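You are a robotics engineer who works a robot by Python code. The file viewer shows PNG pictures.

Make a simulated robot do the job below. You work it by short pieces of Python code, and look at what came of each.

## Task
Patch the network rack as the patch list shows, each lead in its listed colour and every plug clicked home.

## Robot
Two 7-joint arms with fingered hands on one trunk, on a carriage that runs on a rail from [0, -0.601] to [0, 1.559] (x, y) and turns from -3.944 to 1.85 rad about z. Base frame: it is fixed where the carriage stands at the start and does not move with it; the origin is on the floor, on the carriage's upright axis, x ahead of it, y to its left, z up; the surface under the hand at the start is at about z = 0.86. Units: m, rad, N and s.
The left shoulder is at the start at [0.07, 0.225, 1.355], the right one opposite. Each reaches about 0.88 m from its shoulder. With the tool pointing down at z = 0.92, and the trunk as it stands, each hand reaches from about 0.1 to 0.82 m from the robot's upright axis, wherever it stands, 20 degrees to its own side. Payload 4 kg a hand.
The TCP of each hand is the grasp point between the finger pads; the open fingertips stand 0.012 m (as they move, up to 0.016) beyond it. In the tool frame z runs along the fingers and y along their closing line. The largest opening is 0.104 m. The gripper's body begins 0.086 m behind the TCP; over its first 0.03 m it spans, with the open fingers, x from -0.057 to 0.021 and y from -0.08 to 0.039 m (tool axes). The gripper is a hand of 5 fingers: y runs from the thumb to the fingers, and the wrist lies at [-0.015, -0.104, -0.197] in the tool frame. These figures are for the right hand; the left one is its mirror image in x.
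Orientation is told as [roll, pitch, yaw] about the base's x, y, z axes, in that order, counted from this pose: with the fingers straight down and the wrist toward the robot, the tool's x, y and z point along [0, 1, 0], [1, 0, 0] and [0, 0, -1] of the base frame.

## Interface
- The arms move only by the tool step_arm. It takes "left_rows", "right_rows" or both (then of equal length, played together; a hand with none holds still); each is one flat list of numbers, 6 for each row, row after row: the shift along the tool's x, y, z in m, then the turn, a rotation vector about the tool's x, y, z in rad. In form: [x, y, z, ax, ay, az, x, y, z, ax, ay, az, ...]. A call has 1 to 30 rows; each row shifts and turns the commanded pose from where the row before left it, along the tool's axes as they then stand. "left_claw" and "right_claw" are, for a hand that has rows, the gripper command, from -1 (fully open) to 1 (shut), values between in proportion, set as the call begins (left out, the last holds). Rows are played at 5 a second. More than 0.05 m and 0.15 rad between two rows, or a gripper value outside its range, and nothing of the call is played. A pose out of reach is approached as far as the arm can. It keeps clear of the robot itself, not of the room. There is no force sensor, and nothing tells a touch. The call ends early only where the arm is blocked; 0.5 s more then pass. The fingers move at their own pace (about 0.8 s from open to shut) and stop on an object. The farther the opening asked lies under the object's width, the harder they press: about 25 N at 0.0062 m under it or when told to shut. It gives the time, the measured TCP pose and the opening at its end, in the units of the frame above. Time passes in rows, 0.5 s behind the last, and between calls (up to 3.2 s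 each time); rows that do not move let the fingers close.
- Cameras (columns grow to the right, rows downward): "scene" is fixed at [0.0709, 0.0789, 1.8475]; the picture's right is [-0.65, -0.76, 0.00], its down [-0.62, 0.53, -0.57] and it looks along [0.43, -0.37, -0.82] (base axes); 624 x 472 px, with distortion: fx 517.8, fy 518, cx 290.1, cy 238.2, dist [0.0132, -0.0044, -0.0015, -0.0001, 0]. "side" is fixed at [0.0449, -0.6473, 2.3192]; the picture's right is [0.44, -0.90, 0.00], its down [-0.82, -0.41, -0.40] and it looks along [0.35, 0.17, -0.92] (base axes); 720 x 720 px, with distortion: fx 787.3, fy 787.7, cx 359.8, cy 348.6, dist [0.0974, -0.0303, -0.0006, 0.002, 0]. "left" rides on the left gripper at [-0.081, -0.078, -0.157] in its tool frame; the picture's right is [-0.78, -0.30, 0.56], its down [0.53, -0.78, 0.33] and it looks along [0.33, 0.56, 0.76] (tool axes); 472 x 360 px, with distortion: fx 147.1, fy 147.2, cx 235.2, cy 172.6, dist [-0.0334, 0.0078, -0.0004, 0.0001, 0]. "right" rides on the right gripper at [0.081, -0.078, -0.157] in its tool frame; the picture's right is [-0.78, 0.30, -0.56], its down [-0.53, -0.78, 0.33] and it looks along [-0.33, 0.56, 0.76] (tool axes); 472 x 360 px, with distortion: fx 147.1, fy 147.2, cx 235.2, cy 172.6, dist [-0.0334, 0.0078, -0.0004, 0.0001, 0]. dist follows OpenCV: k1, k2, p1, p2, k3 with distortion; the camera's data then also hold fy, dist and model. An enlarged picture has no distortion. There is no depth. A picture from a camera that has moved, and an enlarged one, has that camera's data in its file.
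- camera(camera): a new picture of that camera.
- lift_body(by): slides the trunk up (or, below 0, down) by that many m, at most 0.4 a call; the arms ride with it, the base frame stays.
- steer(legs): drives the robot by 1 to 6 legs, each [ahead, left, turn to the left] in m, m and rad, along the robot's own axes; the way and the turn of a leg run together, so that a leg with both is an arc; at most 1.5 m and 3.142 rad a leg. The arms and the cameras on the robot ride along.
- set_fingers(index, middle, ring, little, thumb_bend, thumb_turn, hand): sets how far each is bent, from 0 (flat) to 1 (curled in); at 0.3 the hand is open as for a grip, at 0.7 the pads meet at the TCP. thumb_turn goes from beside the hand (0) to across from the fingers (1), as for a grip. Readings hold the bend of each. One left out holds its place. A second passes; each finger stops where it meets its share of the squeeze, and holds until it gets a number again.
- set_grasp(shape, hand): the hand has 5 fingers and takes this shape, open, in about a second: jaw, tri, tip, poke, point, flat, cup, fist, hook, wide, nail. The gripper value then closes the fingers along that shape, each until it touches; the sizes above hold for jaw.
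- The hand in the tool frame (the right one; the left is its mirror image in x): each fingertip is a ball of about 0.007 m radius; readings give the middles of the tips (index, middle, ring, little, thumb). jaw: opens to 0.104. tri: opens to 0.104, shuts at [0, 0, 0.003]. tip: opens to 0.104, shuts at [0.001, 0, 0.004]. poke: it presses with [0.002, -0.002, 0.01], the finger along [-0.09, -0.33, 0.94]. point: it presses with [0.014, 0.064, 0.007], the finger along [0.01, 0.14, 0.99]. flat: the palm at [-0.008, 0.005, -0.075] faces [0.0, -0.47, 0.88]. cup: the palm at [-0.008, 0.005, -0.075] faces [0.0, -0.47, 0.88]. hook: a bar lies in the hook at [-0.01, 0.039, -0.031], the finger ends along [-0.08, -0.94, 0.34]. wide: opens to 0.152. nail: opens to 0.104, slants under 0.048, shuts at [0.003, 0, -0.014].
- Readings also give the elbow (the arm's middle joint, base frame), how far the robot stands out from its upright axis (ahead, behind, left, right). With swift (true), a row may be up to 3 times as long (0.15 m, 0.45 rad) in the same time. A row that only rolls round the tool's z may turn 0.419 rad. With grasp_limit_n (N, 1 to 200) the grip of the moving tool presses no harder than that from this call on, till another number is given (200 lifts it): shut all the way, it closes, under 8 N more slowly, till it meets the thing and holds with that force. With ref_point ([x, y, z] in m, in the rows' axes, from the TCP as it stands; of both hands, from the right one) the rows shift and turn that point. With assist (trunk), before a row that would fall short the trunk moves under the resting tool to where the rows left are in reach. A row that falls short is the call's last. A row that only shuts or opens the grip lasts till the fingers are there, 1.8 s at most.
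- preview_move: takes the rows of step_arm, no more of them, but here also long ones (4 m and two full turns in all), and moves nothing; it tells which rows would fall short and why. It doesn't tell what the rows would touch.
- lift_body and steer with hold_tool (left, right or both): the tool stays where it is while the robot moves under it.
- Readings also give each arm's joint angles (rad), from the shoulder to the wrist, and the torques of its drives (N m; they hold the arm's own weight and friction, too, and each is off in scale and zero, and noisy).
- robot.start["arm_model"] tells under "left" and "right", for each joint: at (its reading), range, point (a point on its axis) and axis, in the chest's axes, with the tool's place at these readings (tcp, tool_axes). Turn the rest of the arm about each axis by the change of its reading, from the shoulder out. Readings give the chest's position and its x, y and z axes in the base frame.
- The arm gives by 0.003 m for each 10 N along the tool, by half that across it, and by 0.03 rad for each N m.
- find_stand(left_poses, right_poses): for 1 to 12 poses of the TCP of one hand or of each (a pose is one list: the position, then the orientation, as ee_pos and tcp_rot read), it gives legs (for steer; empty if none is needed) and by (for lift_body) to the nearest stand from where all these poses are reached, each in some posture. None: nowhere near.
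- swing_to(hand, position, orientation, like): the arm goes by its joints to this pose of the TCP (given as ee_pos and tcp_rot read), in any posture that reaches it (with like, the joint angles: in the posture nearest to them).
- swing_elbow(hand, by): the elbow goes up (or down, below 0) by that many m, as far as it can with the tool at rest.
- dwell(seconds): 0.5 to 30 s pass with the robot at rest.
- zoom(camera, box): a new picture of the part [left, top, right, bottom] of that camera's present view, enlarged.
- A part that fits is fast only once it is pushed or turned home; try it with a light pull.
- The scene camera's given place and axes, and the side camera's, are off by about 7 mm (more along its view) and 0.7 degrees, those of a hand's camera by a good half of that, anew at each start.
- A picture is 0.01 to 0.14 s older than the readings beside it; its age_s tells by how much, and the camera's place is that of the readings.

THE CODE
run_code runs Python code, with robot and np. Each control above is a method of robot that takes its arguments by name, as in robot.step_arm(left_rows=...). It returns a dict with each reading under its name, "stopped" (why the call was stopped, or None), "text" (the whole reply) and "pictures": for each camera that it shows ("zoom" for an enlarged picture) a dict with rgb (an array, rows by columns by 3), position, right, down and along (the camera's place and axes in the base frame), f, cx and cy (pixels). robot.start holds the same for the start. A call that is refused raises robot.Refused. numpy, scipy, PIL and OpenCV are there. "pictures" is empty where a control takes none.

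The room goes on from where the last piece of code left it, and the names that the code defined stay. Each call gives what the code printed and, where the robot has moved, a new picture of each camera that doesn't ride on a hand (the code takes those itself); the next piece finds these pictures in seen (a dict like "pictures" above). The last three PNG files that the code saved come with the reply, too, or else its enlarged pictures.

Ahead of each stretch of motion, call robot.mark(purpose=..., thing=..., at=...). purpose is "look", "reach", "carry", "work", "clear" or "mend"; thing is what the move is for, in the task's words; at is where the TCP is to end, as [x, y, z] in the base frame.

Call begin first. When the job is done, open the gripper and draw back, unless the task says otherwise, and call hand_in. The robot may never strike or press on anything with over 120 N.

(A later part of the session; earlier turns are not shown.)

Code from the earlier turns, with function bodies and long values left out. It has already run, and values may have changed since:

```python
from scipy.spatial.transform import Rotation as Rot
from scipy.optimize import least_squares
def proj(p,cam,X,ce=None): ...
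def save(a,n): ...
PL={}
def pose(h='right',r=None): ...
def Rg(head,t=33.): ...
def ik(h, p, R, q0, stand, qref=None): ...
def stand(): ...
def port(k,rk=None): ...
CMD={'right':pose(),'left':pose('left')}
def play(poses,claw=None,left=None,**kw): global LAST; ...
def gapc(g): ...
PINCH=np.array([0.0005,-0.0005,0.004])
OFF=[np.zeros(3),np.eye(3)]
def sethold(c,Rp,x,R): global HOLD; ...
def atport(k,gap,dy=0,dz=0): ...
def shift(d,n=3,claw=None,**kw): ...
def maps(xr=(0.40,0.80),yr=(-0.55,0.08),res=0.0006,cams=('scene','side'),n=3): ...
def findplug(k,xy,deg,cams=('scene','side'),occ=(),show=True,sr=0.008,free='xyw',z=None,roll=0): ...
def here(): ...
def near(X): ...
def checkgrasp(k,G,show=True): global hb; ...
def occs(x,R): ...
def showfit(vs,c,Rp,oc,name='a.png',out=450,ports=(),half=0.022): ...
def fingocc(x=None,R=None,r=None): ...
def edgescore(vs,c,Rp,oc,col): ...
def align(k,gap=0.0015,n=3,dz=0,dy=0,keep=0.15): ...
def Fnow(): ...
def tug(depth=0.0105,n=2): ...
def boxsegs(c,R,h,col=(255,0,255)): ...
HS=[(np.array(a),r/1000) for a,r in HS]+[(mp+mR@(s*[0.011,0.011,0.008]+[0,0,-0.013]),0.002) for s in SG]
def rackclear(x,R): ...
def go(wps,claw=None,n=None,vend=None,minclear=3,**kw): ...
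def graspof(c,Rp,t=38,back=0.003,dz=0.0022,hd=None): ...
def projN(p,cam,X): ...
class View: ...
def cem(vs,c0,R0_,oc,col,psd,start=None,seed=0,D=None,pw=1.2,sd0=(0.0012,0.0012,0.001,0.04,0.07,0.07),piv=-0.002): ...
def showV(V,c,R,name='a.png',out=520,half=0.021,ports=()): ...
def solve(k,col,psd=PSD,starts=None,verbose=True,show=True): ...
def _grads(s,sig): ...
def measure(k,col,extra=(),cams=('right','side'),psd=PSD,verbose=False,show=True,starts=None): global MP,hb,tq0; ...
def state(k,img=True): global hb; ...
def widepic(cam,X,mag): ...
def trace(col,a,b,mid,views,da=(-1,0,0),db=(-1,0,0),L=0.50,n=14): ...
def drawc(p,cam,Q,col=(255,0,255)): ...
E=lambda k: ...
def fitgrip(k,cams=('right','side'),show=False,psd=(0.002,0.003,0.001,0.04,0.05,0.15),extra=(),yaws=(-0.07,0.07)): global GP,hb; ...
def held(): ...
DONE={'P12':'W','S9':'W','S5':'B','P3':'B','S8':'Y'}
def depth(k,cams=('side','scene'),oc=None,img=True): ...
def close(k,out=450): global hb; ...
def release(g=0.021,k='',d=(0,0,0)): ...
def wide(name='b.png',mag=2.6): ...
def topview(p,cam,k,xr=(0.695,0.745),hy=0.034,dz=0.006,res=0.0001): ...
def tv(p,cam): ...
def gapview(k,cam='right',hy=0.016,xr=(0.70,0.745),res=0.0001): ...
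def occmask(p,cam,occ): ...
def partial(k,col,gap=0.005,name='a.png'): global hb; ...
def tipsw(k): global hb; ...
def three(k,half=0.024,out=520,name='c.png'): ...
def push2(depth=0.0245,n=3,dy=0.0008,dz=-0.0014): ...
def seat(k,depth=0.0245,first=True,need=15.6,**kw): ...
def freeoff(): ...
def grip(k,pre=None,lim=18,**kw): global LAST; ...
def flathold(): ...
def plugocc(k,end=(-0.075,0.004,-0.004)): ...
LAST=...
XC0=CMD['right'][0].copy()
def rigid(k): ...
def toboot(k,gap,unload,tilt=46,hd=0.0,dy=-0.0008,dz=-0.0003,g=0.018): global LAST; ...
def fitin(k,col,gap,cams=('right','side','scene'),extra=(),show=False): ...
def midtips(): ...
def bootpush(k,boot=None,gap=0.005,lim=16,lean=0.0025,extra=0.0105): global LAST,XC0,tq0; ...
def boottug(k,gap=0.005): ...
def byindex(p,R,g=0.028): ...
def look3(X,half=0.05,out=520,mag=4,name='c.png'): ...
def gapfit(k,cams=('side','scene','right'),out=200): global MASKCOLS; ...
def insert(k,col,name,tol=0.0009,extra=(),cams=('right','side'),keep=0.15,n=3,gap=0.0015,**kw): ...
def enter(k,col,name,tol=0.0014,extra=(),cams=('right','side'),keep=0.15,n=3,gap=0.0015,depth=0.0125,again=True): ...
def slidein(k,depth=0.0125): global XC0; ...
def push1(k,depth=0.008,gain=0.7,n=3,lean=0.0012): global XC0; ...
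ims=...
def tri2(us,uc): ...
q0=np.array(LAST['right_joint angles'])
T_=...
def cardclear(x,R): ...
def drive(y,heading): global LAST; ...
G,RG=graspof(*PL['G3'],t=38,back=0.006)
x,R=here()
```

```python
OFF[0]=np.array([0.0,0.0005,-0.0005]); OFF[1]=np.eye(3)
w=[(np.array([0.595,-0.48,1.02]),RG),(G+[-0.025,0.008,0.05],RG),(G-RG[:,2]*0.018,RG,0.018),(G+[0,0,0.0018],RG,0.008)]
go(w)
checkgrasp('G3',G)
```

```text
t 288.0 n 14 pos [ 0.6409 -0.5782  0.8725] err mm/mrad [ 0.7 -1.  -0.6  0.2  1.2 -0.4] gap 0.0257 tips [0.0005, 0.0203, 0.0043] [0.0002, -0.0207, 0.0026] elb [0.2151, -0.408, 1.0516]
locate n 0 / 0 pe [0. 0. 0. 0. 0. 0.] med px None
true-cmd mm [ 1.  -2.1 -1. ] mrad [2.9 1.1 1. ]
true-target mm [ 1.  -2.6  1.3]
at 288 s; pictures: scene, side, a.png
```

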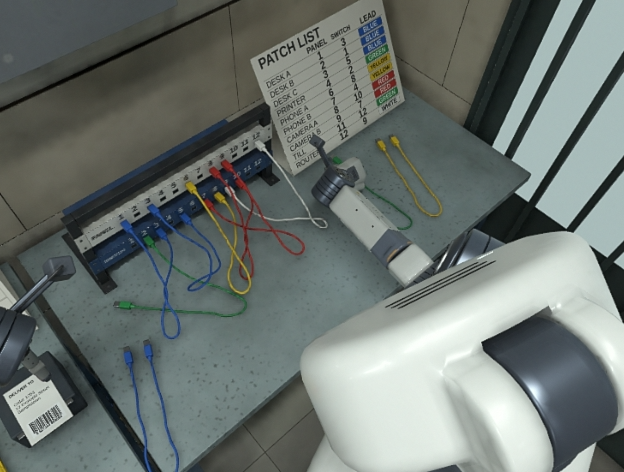

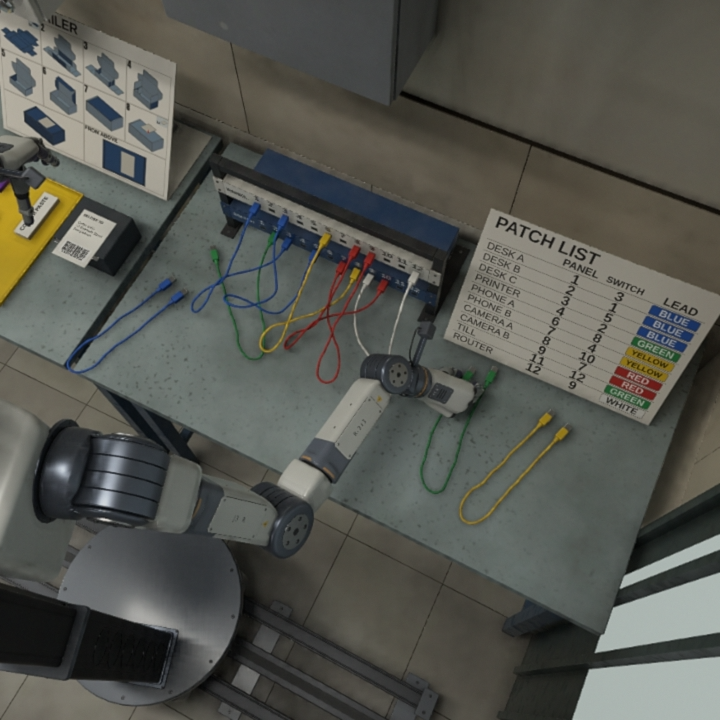

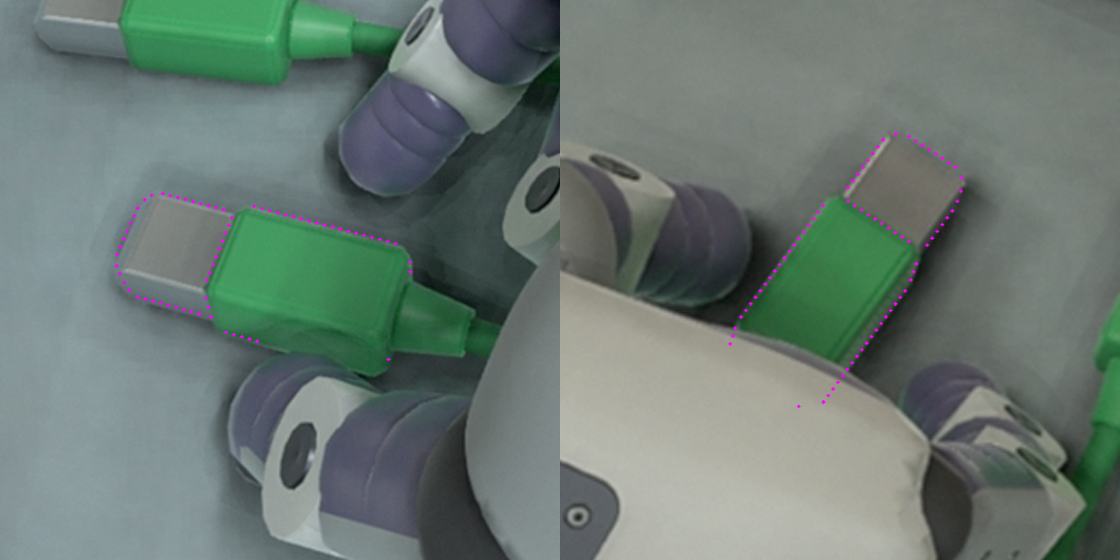

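```python
def rebase(dp,dr):
    x,R=CMD['right']; D=Rot.from_rotvec(dr).as_matrix(); CMD['right']=(x-np.array(dp),D.T@R); OFF[0]=OFF[0]+np.array(dp); OFF[1]=OFF[1]@D
rebase((0.0005,0.002,0.0012),(0.002,-0.002,0.006))
MASKCOLS=''
grip('G3',pre=(-0.0005,0.0026,-0.0012),lim=18,show=True)
assert GP['sc']>1.5 and np.linalg.norm(HOLD[0]-[0.002,-0.001,0.009])<0.005
flathold(); freeoff()
tg=atport('S12',0.008); x,R=here(); print(tg[0])
robot.mark(purpose='carry',thing='second green lead, plug to switch port 12',at=tg[0].tolist())
w=[(x+[-0.005,0.002,0.016],R,0.015),(np.array([0.60,-0.55,0.915]),R),(np.array([0.55,-0.48,0.95]),tg[1]),(np.array([0.548,-0.405,0.956]),tg[1]),(np.array([0.60,-0.381,0.953]),tg[1],0.03),(np.array([0.664,-0.383,0.947]),tg[1],0.03),(tg[0]+[-0.013,0.006,0.004],tg[1],0.02),tg+(0.012,)]
go(w)
MASKCOLS='W'
measure('S12','G',extra=plugocc('P12',(-0.07,-0.03,0))); wide()
```

```text
t 288.5 n 1 pos [ 0.639  -0.5762  0.8718] err mm/mrad [-0.2  0.4  1.1  2.8 -2.9  5.6] gap 0.0263 tips [0.0005, 0.0203, 0.0043] [0.0002, -0.0207, 0.0026] elb [0.2092, -0.4112, 1.0523]
t 289.3 n 1 pos [ 0.6397 -0.5754  0.8714] err mm/mrad [ 0.5  1.2  0.7  2.8 -2.9  5.6] gap 0.0074 tips [0.0004, 0.0118, 0.0056] [0.0009, -0.0155, 0.0042] elb [0.2104, -0.4082, 1.0545]
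settled 0.009 [0.0014, 0.0094, 0.0044] [0.0006, -0.0134, 0.0028]
locate n 0 / 0 pe [0. 0. 0. 0. 0. 0.] med px None
grip score 1.96 plug [ 0.6496 -0.5755  0.8661] rpy [-0.   1.  -5.4] in tool [ 0.0045 -0.002   0.0108] yaw vs hand 4.5
[ 0.6956 -0.4178  0.9346]
t 293.5 n 16 pos [ 0.6939 -0.4182  0.9353] err mm/mrad [-0.9  1.1  0.7 -0.4  2.6  6.7] gap 0.006 tips [0.0019, 0.0097, 0.0049] [-0.0012, -0.0134, 0.0031] elb [0.2601, -0.3424, 1.0482]
locate n 20 / 20 pe [-0.6 -0.7  1.1 -0.3 -0.1 -0.4] med px 0.19
true-cmd mm [-0.6  0.6  0.2] mrad [2.  3.2 7. ]
  score 2.662 nose [-10.25   2.57   0.5 ] rpy [ 3.  -1.3  5.1] slip [-0.7  1.  -0.3] [ 3.  -1.5  5. ]
  score 2.662 nose [-10.25   2.58   0.51] rpy [ 3.1 -1.4  5.1] slip [-0.7  1.  -0.3] [ 3.  -1.5  5. ]
  score 2.661 nose [-10.25   2.57   0.51] rpy [ 3.1 -1.4  5.1] slip [-0.7  1.  -0.3] [ 3.1 -1.5  5. ]
  score 2.661 nose [-10.25   2.58   0.51] rpy [ 3.1 -1.3  5.1] slip [-0.7  1.  -0.3] [ 3.1 -1.5  5. ]
at 293 s; pictures: scene, side, g.png, a.png, b.png
```

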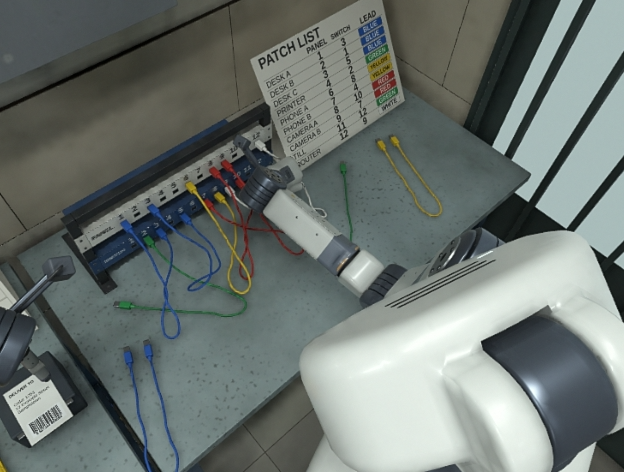

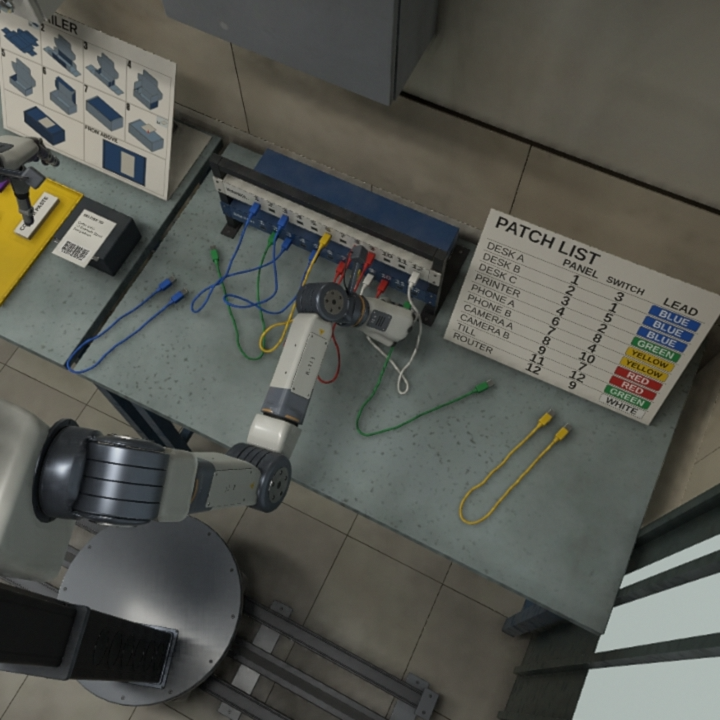

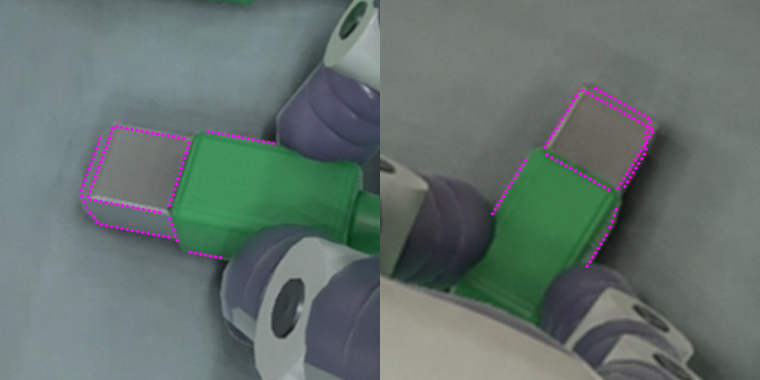

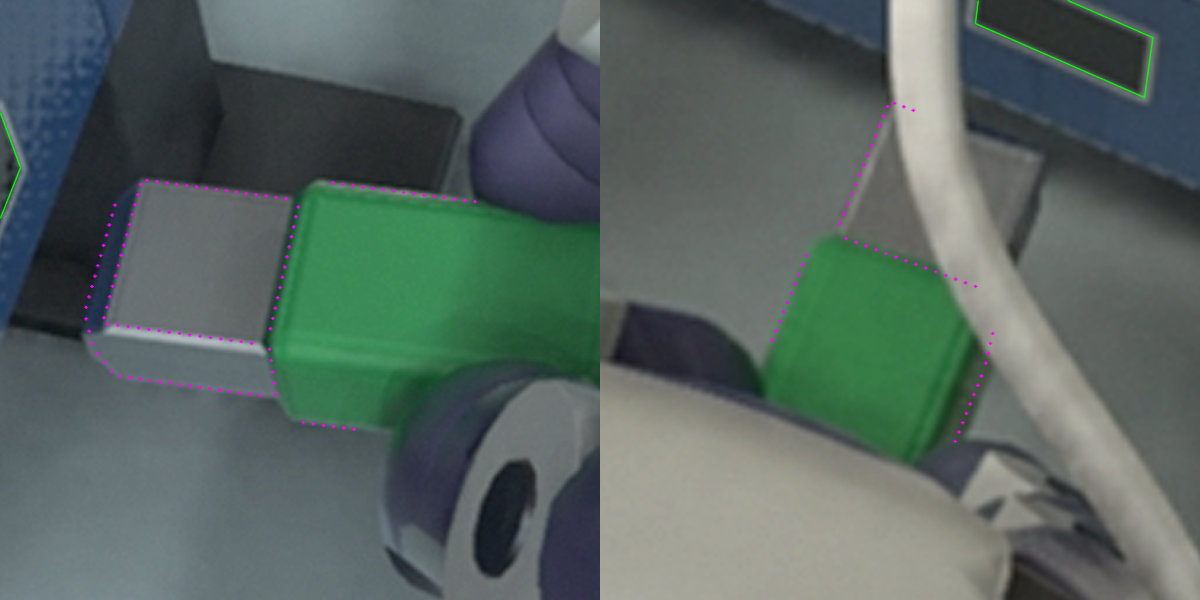

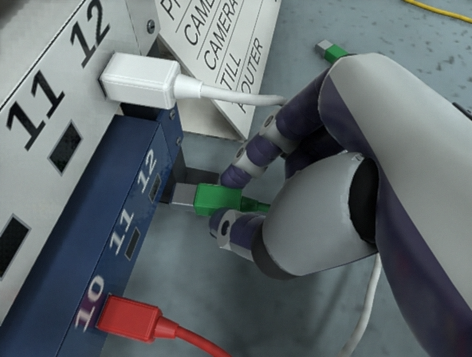

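```python
MASKCOLS=''
insert('S12','G','green',keep=0.15,dy=0.0028,dz=-0.0016,extra=[(port('P12')+[-0.036,0,0],port('P12')+[-0.06,-0.012,-0.004],0.004),(port('P12')+[-0.06,-0.012,-0.004],port('P12')+[-0.075,-0.035,-0.01],0.005)])
three('S12');
```

```text
t 294.5 n 3 pos [ 0.7005 -0.4174  0.9351] err mm/mrad [-2.9  1.5  0.2  4.4 -2.5  6. ] gap 0.006 tips [0.0019, 0.0097, 0.0049] [-0.0019, -0.0131, 0.0022] elb [0.2745, -0.3339, 1.0572]
locate n 19 / 19 pe [-0.1 -0.6  1.9 -0.9 -0.1  0.9] med px 0.32
true-cmd mm [-0.8  1.3  0.8] mrad [ 4.8 -3.1  8.2]
  score 2.765 nose [-1.79  0.78 -0.18] rpy [-3.8  1.2  1.6] slip [-0.1 -0.2 -0.1] [-4.4  1.8  0.8]
  score 2.752 nose [-1.78  0.79 -0.16] rpy [-3.8  1.1  1.6] slip [-0.1 -0.3 -0.2] [-4.5  1.7  0.9]
t 295.6 n 3 pos [ 0.7092 -0.4188  0.9356] err mm/mrad [-4.  -0.5  1.   3.4 -2.4  5. ] gap 0.0054 tips [0.0011, 0.0101, 0.0046] [-0.0028, -0.0117, 0.0036] elb [0.2846, -0.3295, 1.0575]
F [ 7.6 -0.2 -0.7]
entered [ 5.5  0.4 -0.6]
index-port [-27.3 -12.    4.1] thumb-port [-27.7  10.    1.8] mid [-27.5  -1.    2.9] F [ 7.6 -0.2 -0.7]
Traceback (most recent call last):
  File "code163", line 2, in <module>
    insert('S12','G','green',keep=0.15,dy=0.0028,dz=-0.0016,extra=[(port('P12')+[-0.036,0,0],port('P12')+[-0.06,-0.012,-0.004],0.004),(port('P12')+[-0.06,-0.012,-0.004],port('P12')+[-0.075,-0.035,-0.01],0.005)])
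    ~~~~~~^^^^^^^^^^^^^^^^^^^^^^^^^^^^^^^^^^^^^^^^^^^^^^^^^^^^^^^^^^^^^^^^^^^^^^^^^^^^^^^^^^^^^^^^^^^^^^^^^^^^^^^^^^^^^^^^^^^^^^^^^^^^^^^^^^^^^^^^^^^^^^^^^^^^^^^^^^^^^^^^^^^^^^^^^^^^^^^^^^^^^^^^^^^^^^^^^^^^^^^^^
  File "code142", line 7, in insert
    seat(k,**kw); DONE[k]=col
    ~~~~^^^^^^^^
  File "code94", line 7, in seat
    if d[0]<5.0 or F[0]>7.5: save(np.hstack(ims),'s.png'); raise RuntimeError('not entered')
                                                           ^^^^^^^^^^^^^^^^^^^^^^^^^^^^^^^^^
RuntimeError: not entered
at 296 s; pictures: scene, side, s.png
```

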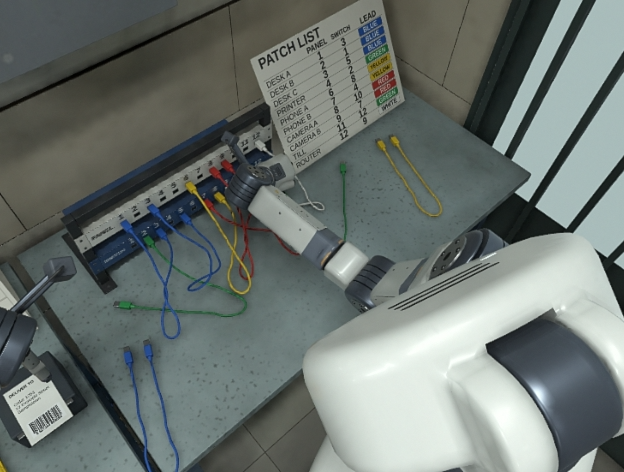

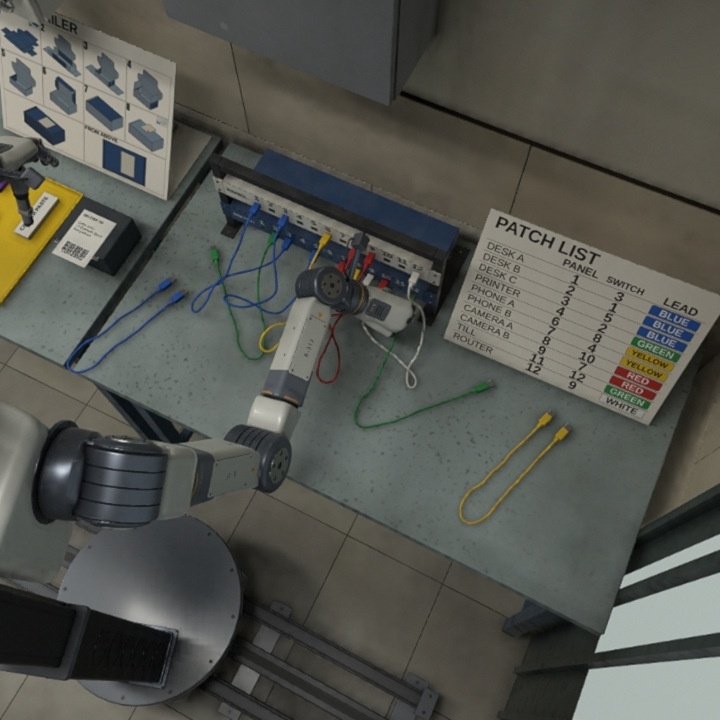

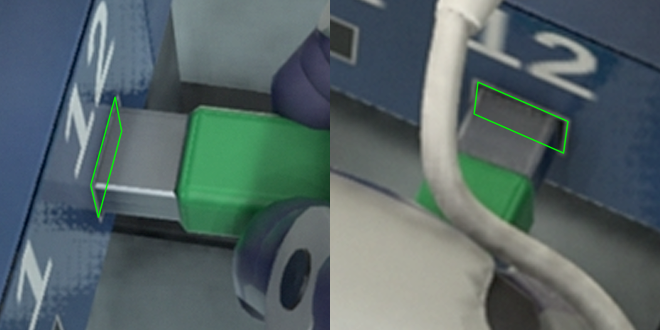

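```python
push2(0.0258,3,dy=0.003,dz=-0.0016); d,im1=state('S12'); print('pressed',np.round(d,1)); tipsw('S12'); three('S12');
```

```text
t 296.6 n 3 pos [ 0.7197 -0.4176  0.9368] err mm/mrad [-11.3  -1.1   3.4   4.5   4.5  -3.3] gap 0.005 tips [0.001, 0.0121, 0.005] [-0.0076, -0.0078, 0.0006] elb [0.299, -0.3286, 1.0648]
F [25.6  0.5 -5.2]
pressed [15.9  0.7 -0.8]
index-port [-17.  -13.5   3.8] thumb-port [-23.4   7.6   1.6] mid [-20.2  -3.    2.7] F [25.6  0.5 -5.2]
at 297 s; pictures: scene, side, c.png
```

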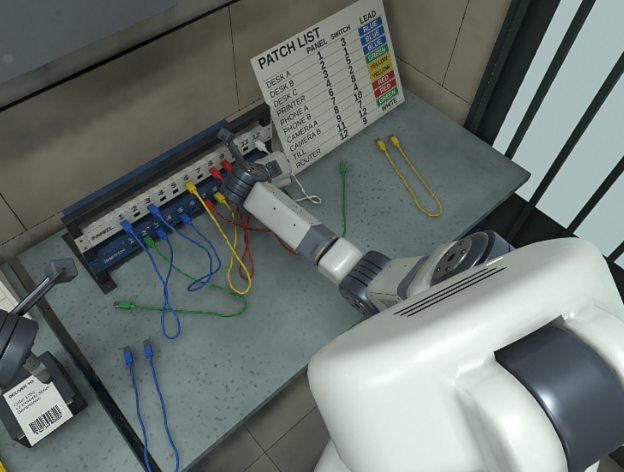

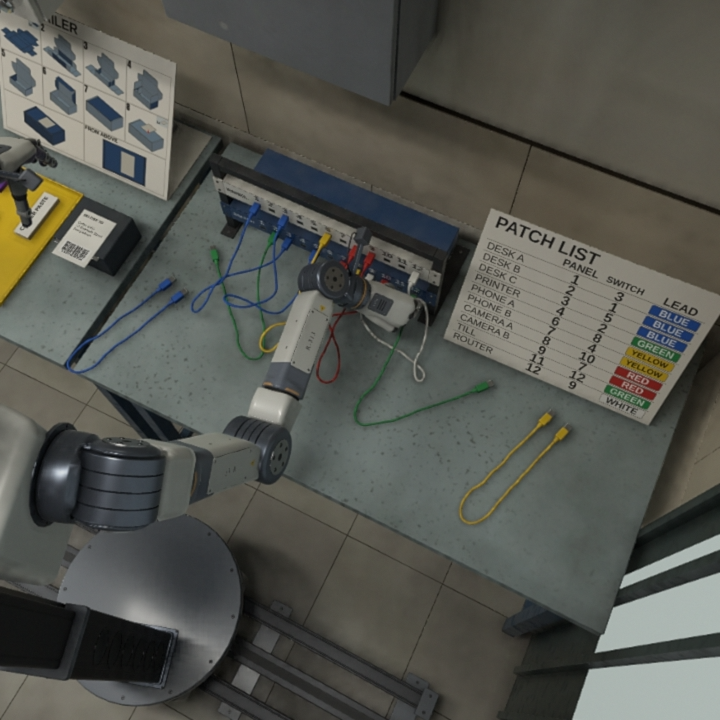

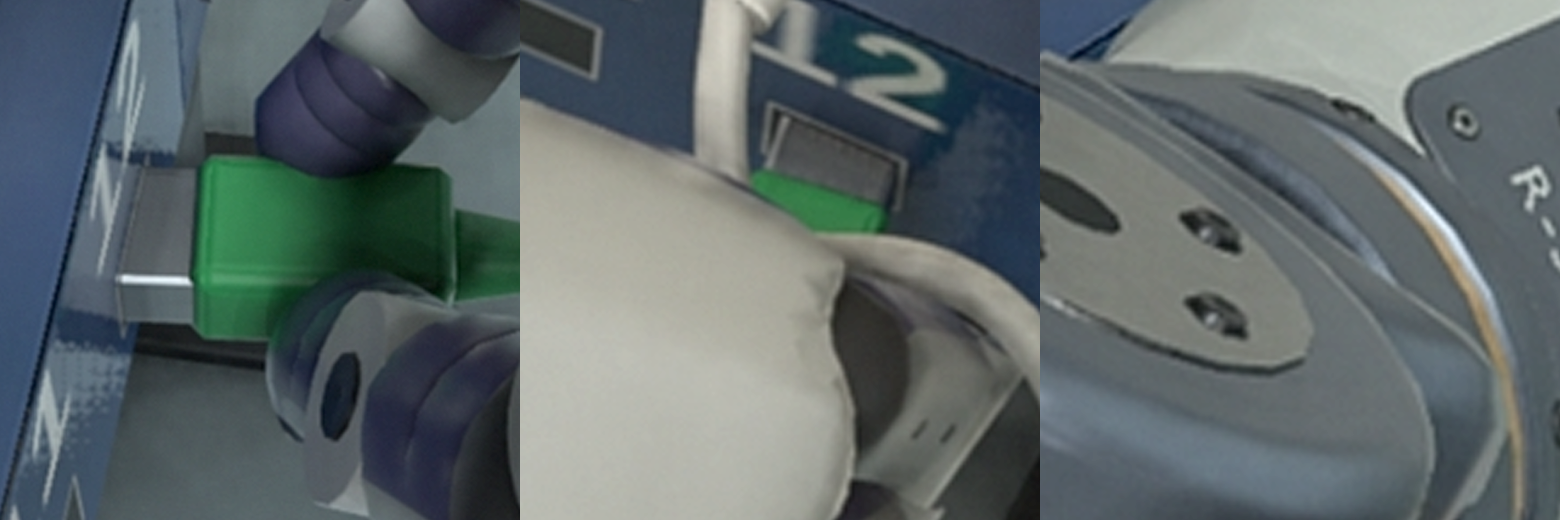

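```python
robot.mark(purpose='mend',thing='green plug in switch port 12',at=(port('S12')+[-0.039,0,0.002]).tolist())
def toboot(k,gap,unload,tilt=46,hd=0.0,dy=-0.0008,dz=-0.0003,g=0.018):
    global LAST
    R2=Rg(hd,tilt); G2=port(k)+[-0.0312-gap,dy,dz]-R2@PINCH
    x,R=CMD['right']
    play([(x+(unload-x)*s,R) for s in (0.7,1.0,1.0)],claw=gapc(g))
    T=LAST['right_fingertips']
    if T[0][1]-T[4][1]<0.0285: LAST=robot.dwell(seconds=0.5)
    OFF[0]=np.array([0.0,0.0016,0.0]); OFF[1]=Rot.from_rotvec([0.001,0.001,0.003]).as_matrix()
    go([(G2,R2)],n=4,minclear=0); tipsw(k)
toboot('S12',0.005,XC0+[0.0125,0.001,-0.0005],tilt=48,dy=-0.002,dz=-0.0008)
MASKCOLS='W'
sc,c,Rq=fitin('S12','G',0.005,show=True); wide()
```

```text
t 297.7 n 3 pos [ 0.7176 -0.4178  0.9348] err mm/mrad [-0.1  0.7  0.3  1.1 -4.   5.1] gap 0.0202 tips [-0.0007, 0.0168, 0.0044] [0.001, -0.0184, 0.0031] elb [0.2934, -0.3295, 1.06]
t 299.1 n 4 pos [ 0.6988 -0.4189  0.9312] err mm/mrad [-0.7  1.7  1.1  1.  -5.2  6.8] gap 0.0177 tips [0.0004, 0.0155, 0.0039] [-0.0004, -0.017, 0.0026] elb [0.2224, -0.3638, 1.0379]
index-port [-36.4 -19.4  -0.5] thumb-port [-38.   13.1  -0.2] mid [-37.2  -3.1  -0.3] F [ 1.4 -2.5 -2.3]
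Traceback (most recent call last):
  File "code165", line 13, in <module>
    sc,c,Rq=fitin('S12','G',0.005,show=True); wide()
            ~~~~~^^^^^^^^^^^^^^^^^^^^^^^^^^^
  File "code132", line 9, in fitin
    sc,c,Rq,mu,V=max([cem(vs,c0,Rp,oc,col,(0.002,0.0004,0.0004,0.05,0.08,0.1),st,i,D=D,piv=0.016+gap) for i,st in enumerate([None,(0,0,0,0,-0.08,0.06)])],key=lambda o:o[0])
                      ~~~^^^^^^^^^^^^^^^^^^^^^^^^^^^^^^^^^^^^^^^^^^^^^^^^^^^^^^^^^^^^^^^^^^^^^^^^^^^^
  File "code49", line 56, in cem
    c,R=pose_(mu[None]); V=[View(p,cam,c[0],R[0],col,oc.get(cam,[]),D) for p,cam in vs]; cov=cov+np.diag((np.array(sd0)*sig/0.002)**2)
                            ~~~~^^^^^^^^^^^^^^^^^^^^^^^^^^^^^^^^^^^^^^
  File "code49", line 34, in __init__
    s.M=np.zeros((len(pts),g)); s.M[np.arange(len(pts)),s.g]=1; s.len=s.M.sum(0); s.M/=s.len; s.gk=(s.kind@s.M).round()
                                ~~~^^^^^^^^^^^^^^^^^^^^^^^^^
IndexError: arrays used as indices must be of integer (or boolean) type
at 299 s; pictures: scene, side, 2335_zoom.png, 2336_zoom.png, 2337_zoom.png
```

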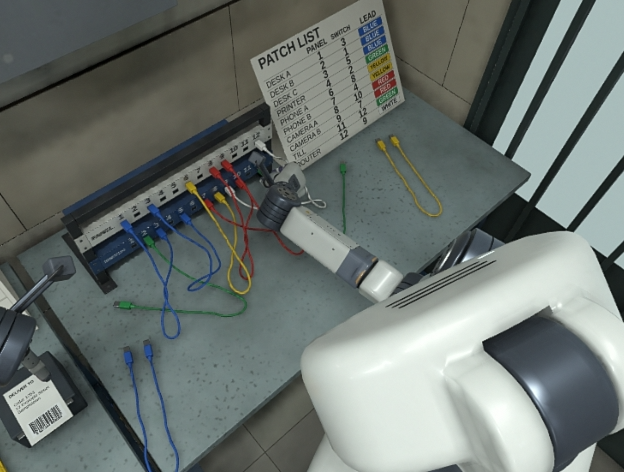

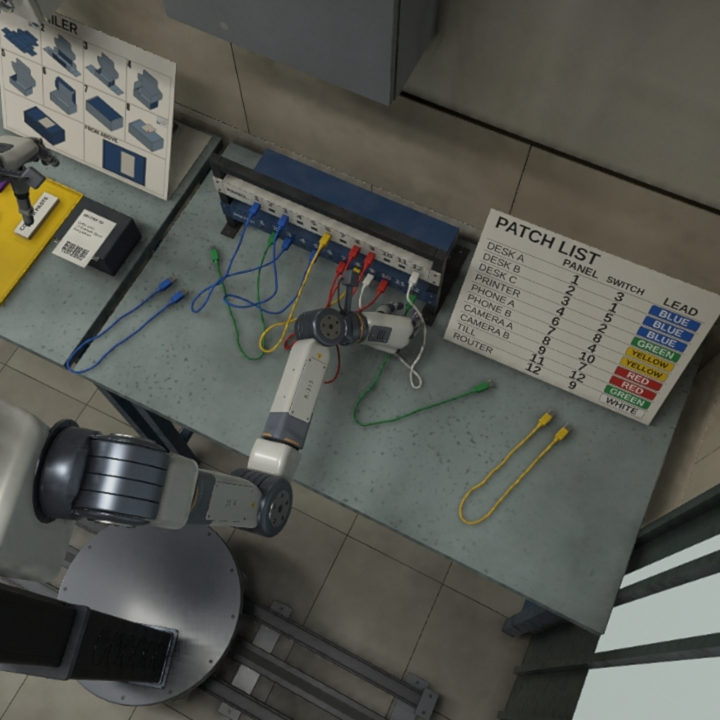

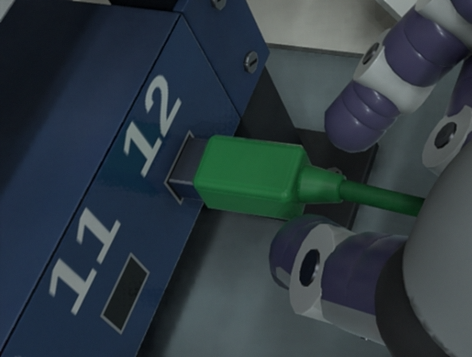

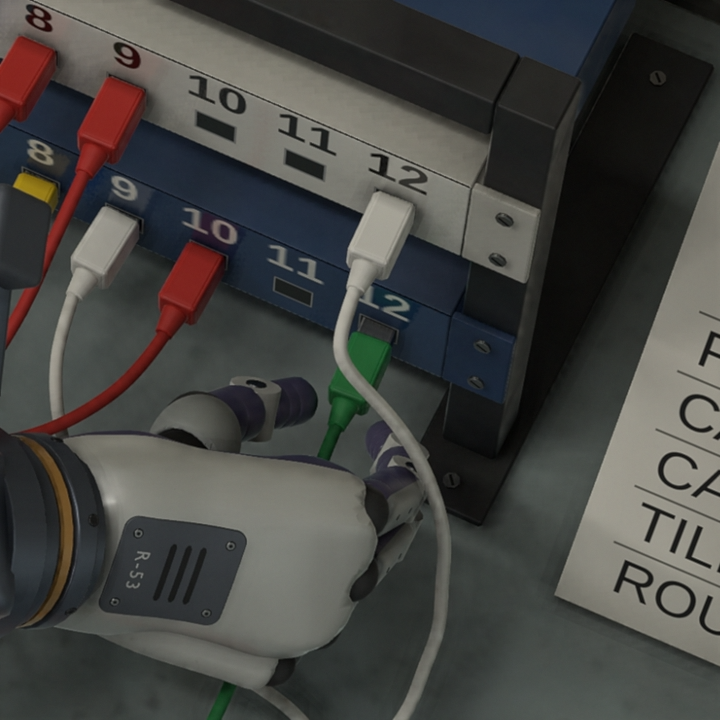

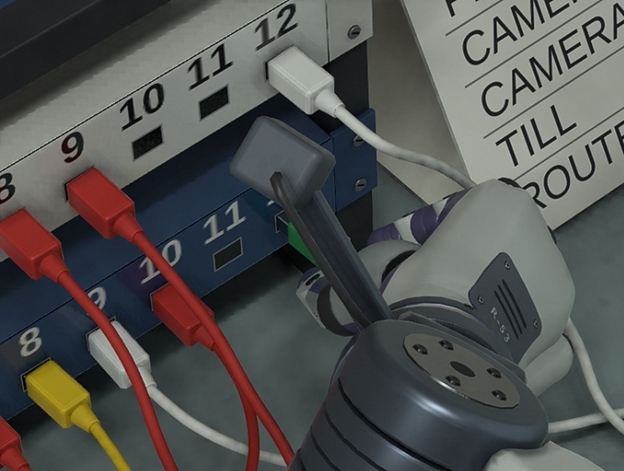

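```python
sc,c,Rq=fitin('S12','G',0.005,cams=('right','side'),show=True)
assert sc>1.5
def finish(k,col,c,Rq):
    gap=(port(k)-c-Rq[:,0]*0.012)[0]
    m=bootpush(k,c-Rq[:,0]*0.019,gap=gap)
    assert m[0]>-0.0320,'not home?'
    x,R=CMD['right']; shift(XC0+[gap-0.0037,0,0]-x,2); tipsw(k); three(k,half=0.028,out=420,name='s.png'); DONE[k]=col
finish('S12','G',c,Rq)
```

```text
score 2.21 gap 5.4 rpy [-0.8 -3.1  4.1] boot-port [-36.8  -2.6  -2. ]
adjust [ 0.   0.  -1.7]
t 299.6 n 1 pos [ 0.699  -0.4193  0.9293] err mm/mrad [-0.5  1.3  0.9  1.  -4.2  6.8] gap 0.0177 tips [0.0004, 0.0155, 0.0039] [-0.0004, -0.017, 0.0026] elb [0.2242, -0.3644, 1.0403]
t 301.2 n 1 pos [ 0.6988 -0.4192  0.9288] err mm/mrad [-0.7  1.4  0.4  1.  -4.2  6.8] gap 0.0038 tips [0.0004, 0.0088, 0.0041] [0.0003, -0.0069, 0.0028] elb [0.2242, -0.3644, 1.0403]
index-port [-36.3 -12.4  -2.4] thumb-port [-37.4   3.3  -1.6] mid [-36.8  -4.6  -2. ] F [0. 0. 0.]
t 302.4 n 4 pos [ 0.7067 -0.413   0.9294] err mm/mrad [-8.8 -0.3  0.8  0.   4.8 -2.2] gap 0.0045 tips [0.0004, 0.0088, 0.0041] [-0.0005, -0.0065, 0.0023] elb [0.2345, -0.355, 1.0411]
index-port [-29.   -7.2  -2. ] thumb-port [-30.8   8.1  -1.5] mid [-29.9   0.4  -1.8] F [18.   5.3  0.3]
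t 303.1 n 2 pos [ 0.7045 -0.4139  0.9298] err mm/mrad [ 3.2  1.3 -0.6  1.  -2.2  4.8] gap 0.0043 tips [0.0022, 0.0085, 0.0038] [0.0005, -0.0065, 0.0018] elb [0.227, -0.3584, 1.0405]
index-port [-30.6  -7.2   0.2] thumb-port [-33.3   7.8   0.3] mid [-31.9   0.3   0.2] F [-4.   2.4  1.2]
at 303 s; pictures: scene, side, a.png, c.png, s.png
```

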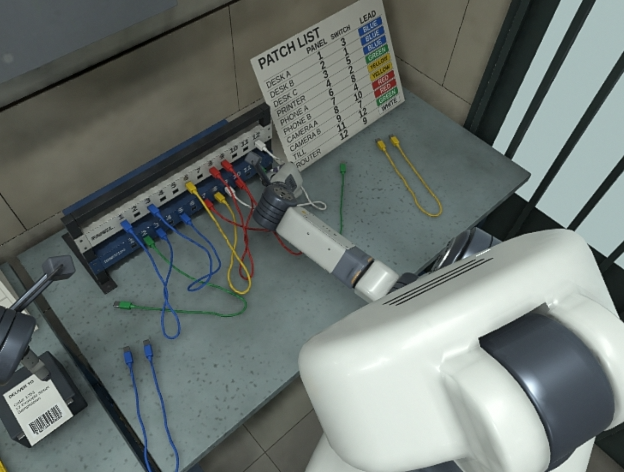

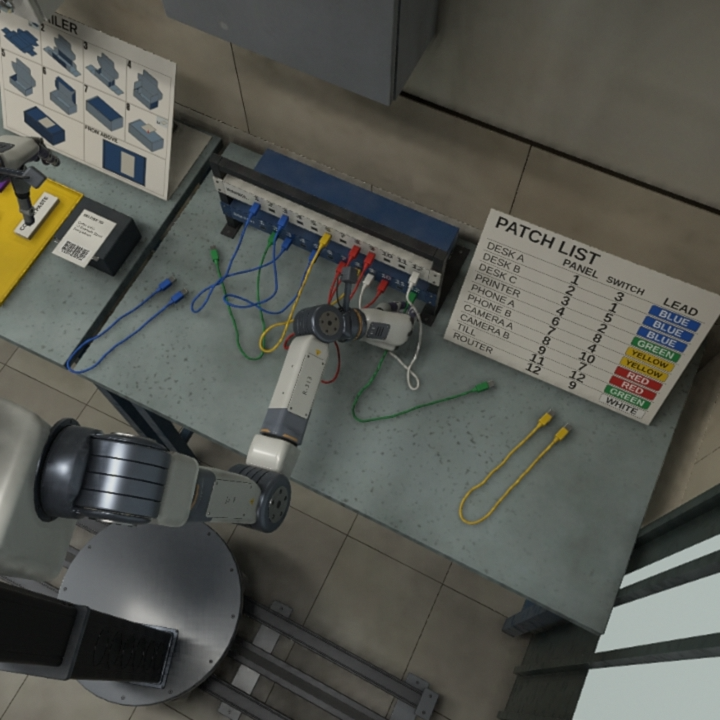

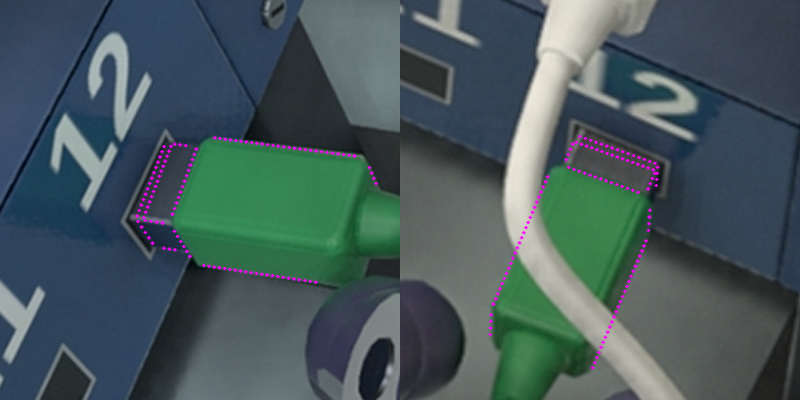

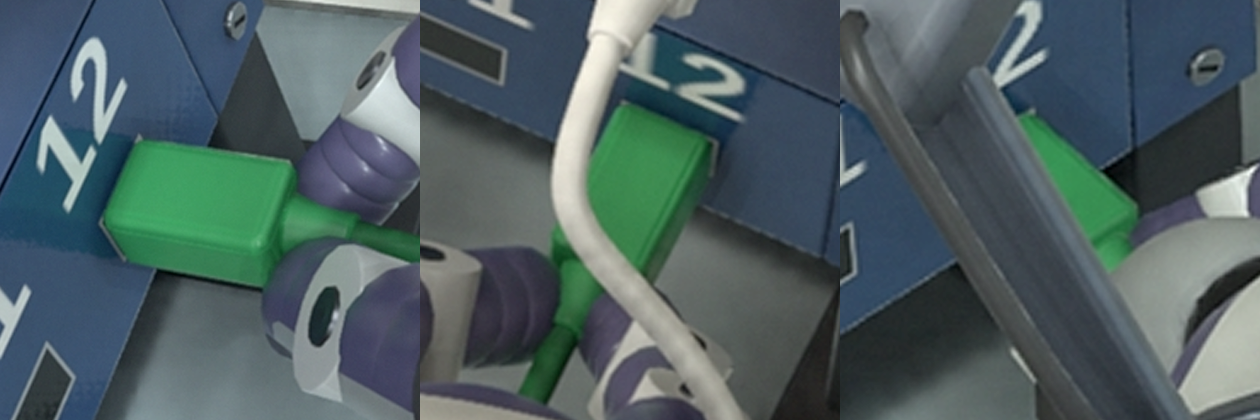

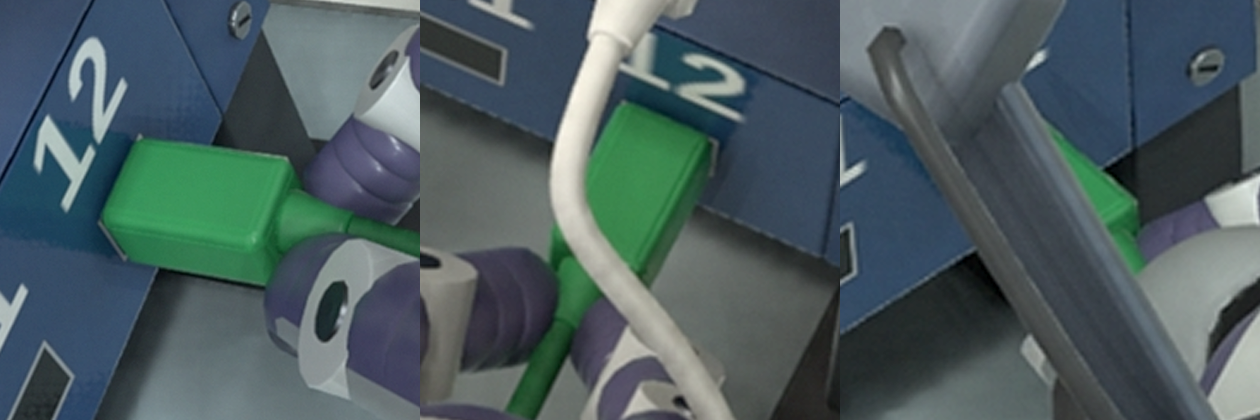

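```python
MASKCOLS=''
findplug('G4',(0.645,-0.61),-48,sr=0.012)
c,Rp=PL['G4']; hd=np.arctan2(Rp[1,0],Rp[0,0])
G,RG=graspof(c,Rp,t=38,back=0.0055,hd=hd-0.02); print(cardclear(G,RG),rackclear(G,RG))
release(0.016,'in switch port 12',(0.003,0.0,0))
freeoff(); x,R=here()
robot.mark(purpose='reach',thing='second green lead, loose plug',at=G.tolist())
w=[(x+[-0.012,0.006,0.016],R,0.018),(x+[-0.035,0.03,0.04],Rg(0,42),0.03),(np.array([0.625,-0.41,1.025]),Rg(-0.1,38)),(np.array([0.605,-0.53,1.0]),Rg(-0.55,38)),(G+[-0.012,0.012,0.05],RG),(G-RG[:,2]*0.016,RG,0.018),(G+[0,0,0.001],RG,0.008)]
go(w,claw=gapc(0.025))
checkgrasp('G4',G)
```

```text
G4 score 0.89 [ 0.6428 -0.6118  0.8658] rpy [  0.    0.  -43.2] [73, 84] 0.11
50.7 (69.4, 12)
t 303.8 n 1 pos [ 0.7028 -0.4143  0.9312] err mm/mrad [-1.5  0.9  0.8  1.  -6.2  6.8] gap 0.015 tips [0.0019, 0.0138, 0.0038] [-0.0003, -0.0136, 0.0026] elb [0.2295, -0.3567, 1.0365]
t 307.7 n 17 pos [ 0.6366 -0.6078  0.8713] err mm/mrad [ 1.   0.1 -0.5  4.  -1.8 11.8] gap 0.0247 tips [0.0005, 0.0192, 0.0043] [0.0008, -0.0217, 0.0027] elb [0.3073, -0.3671, 1.077]
locate n 0 / 0 pe [0. 0. 0. 0. 0. 0.] med px None
true-cmd mm [ 0.4 -0.1  0.7] mrad [ 3.4 -1.8  9. ]
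true-target mm [-0.4 -1.6  1.7]
at 308 s; pictures: scene, side, p.png, a.png
```

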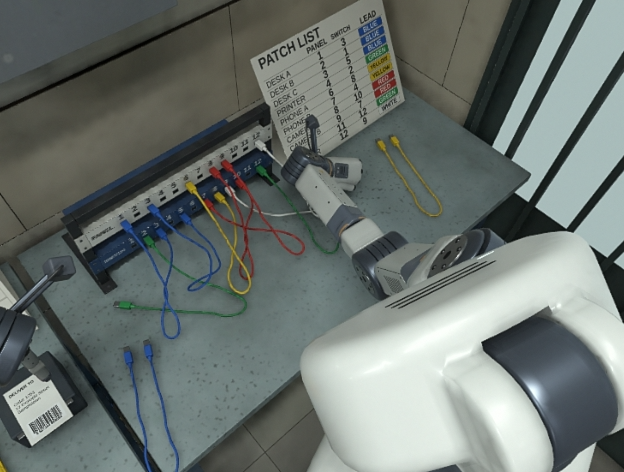

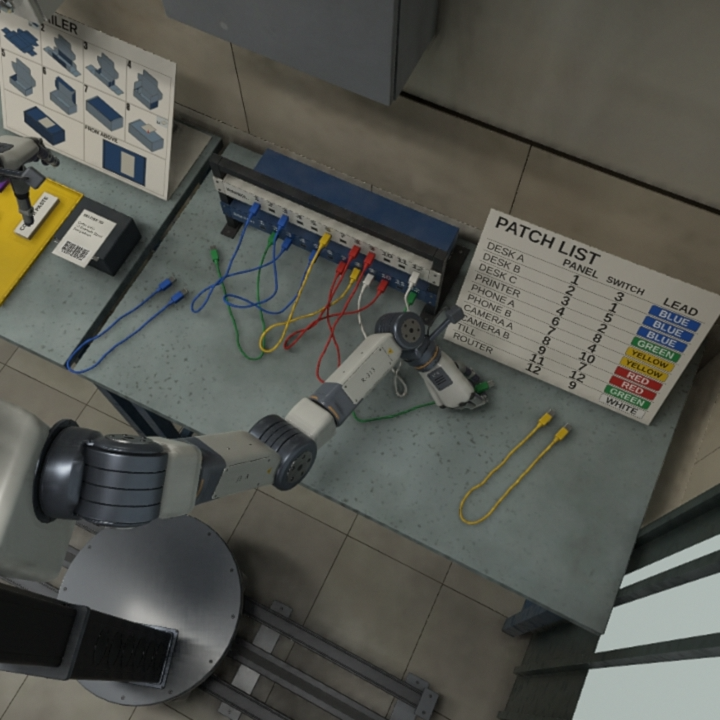

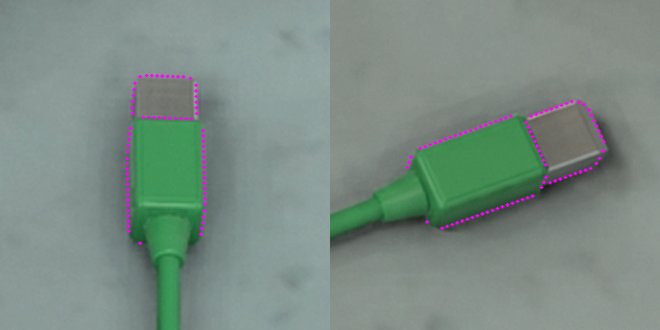

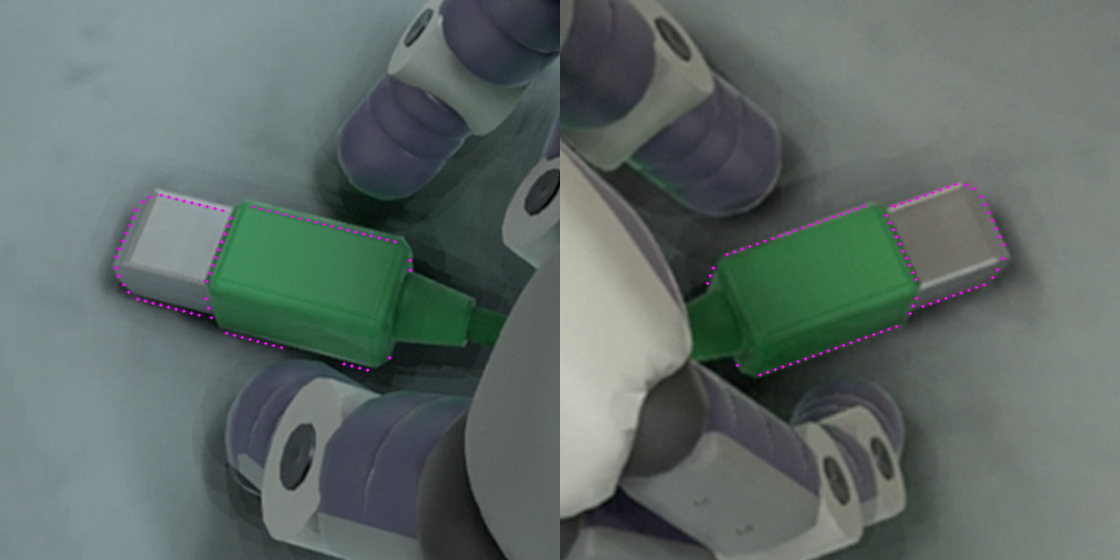

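```python
grip('G4',pre=(0.0007,0.0012,-0.0005),lim=18,show=True)
assert GP['sc']>1.5 and np.linalg.norm(HOLD[0]-[0.002,-0.001,0.009])<0.005
flathold(); freeoff()
tg=atport('P11',0.008); x,R=here(); print(tg[0])
robot.mark(purpose='carry',thing='second green lead, plug to panel port 11',at=tg[0].tolist())
w=[(x+[-0.004,0.004,0.018],R,0.015),(np.array([0.60,-0.56,0.95]),Rg(-0.55,38)),(np.array([0.575,-0.45,1.03]),Rg(-0.15,38)),(np.array([0.615,-0.383,1.04]),tg[1]),(tg[0]+[-0.03,0.003,0.005],tg[1]),tg+(0.015,)]
go(w)
measure('P11','G',extra=plugocc('P12')); wide()
```

```text
t 308.3 n 1 pos [ 0.6351 -0.6065  0.8715] err mm/mrad [-1.2  0.2  0.2  4.7 -2.5 11.8] gap 0.0247 tips [0.0005, 0.0192, 0.0043] [0.0014, -0.02, 0.0038] elb [0.3066, -0.3673, 1.0767]
t 309.9 n 1 pos [ 0.635  -0.6063  0.8712] err mm/mrad [-1.3  0.4 -0.1  4.  -1.8 11.8] gap 0.0089 tips [0.001, 0.0118, 0.0043] [0.0015, -0.012, 0.0031] elb [0.3066, -0.3673, 1.0767]
locate n 0 / 0 pe [0. 0. 0. 0. 0. 0.] med px None
grip score 2.25 plug [ 0.6434 -0.6119  0.8664] rpy [  1.6  -0.  -45. ] in tool [ 0.0031 -0.0005  0.0091] yaw vs hand -1.0
[ 0.6978 -0.3862  1.0192]
t 313.3 n 15 pos [ 0.6971 -0.3883  1.0204] err mm/mrad [ 0.1 -0.6  1.2  2.2  5.8  3.4] gap 0.0113 tips [0.001, 0.0118, 0.0043] [0.0023, -0.012, 0.003] elb [0.273, -0.3497, 1.0548]
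locate n 41 / 41 pe [-1.2  0.3 -0.5  0.1  0.2 -1.3] med px 0.36
true-cmd mm [ 0.  -0.1  0.1] mrad [3.7 3.4 4. ]
  score 2.690 nose [-8.09 -1.85  2.43] rpy [-0.1 -2.8 -0.3] slip [ 0.7 -0.1  1. ] [-0.2 -3.1 -0.3]
  score 2.690 nose [-8.09 -1.84  2.45] rpy [-0.1 -2.9 -0.3] slip [ 0.8 -0.1  1. ] [-0.2 -3.2 -0.3]
  score 2.690 nose [-8.09 -1.85  2.45] rpy [-0.1 -2.9 -0.3] slip [ 0.7 -0.1  1. ] [-0.3 -3.2 -0.3]
  score 2.689 nose [-8.09 -1.84  2.42] rpy [-0.  -2.8 -0.3] slip [ 0.7 -0.1  1. ] [-0.2 -3.1 -0.3]
at 314 s; pictures: scene, side, g.png, a.png, b.png
```

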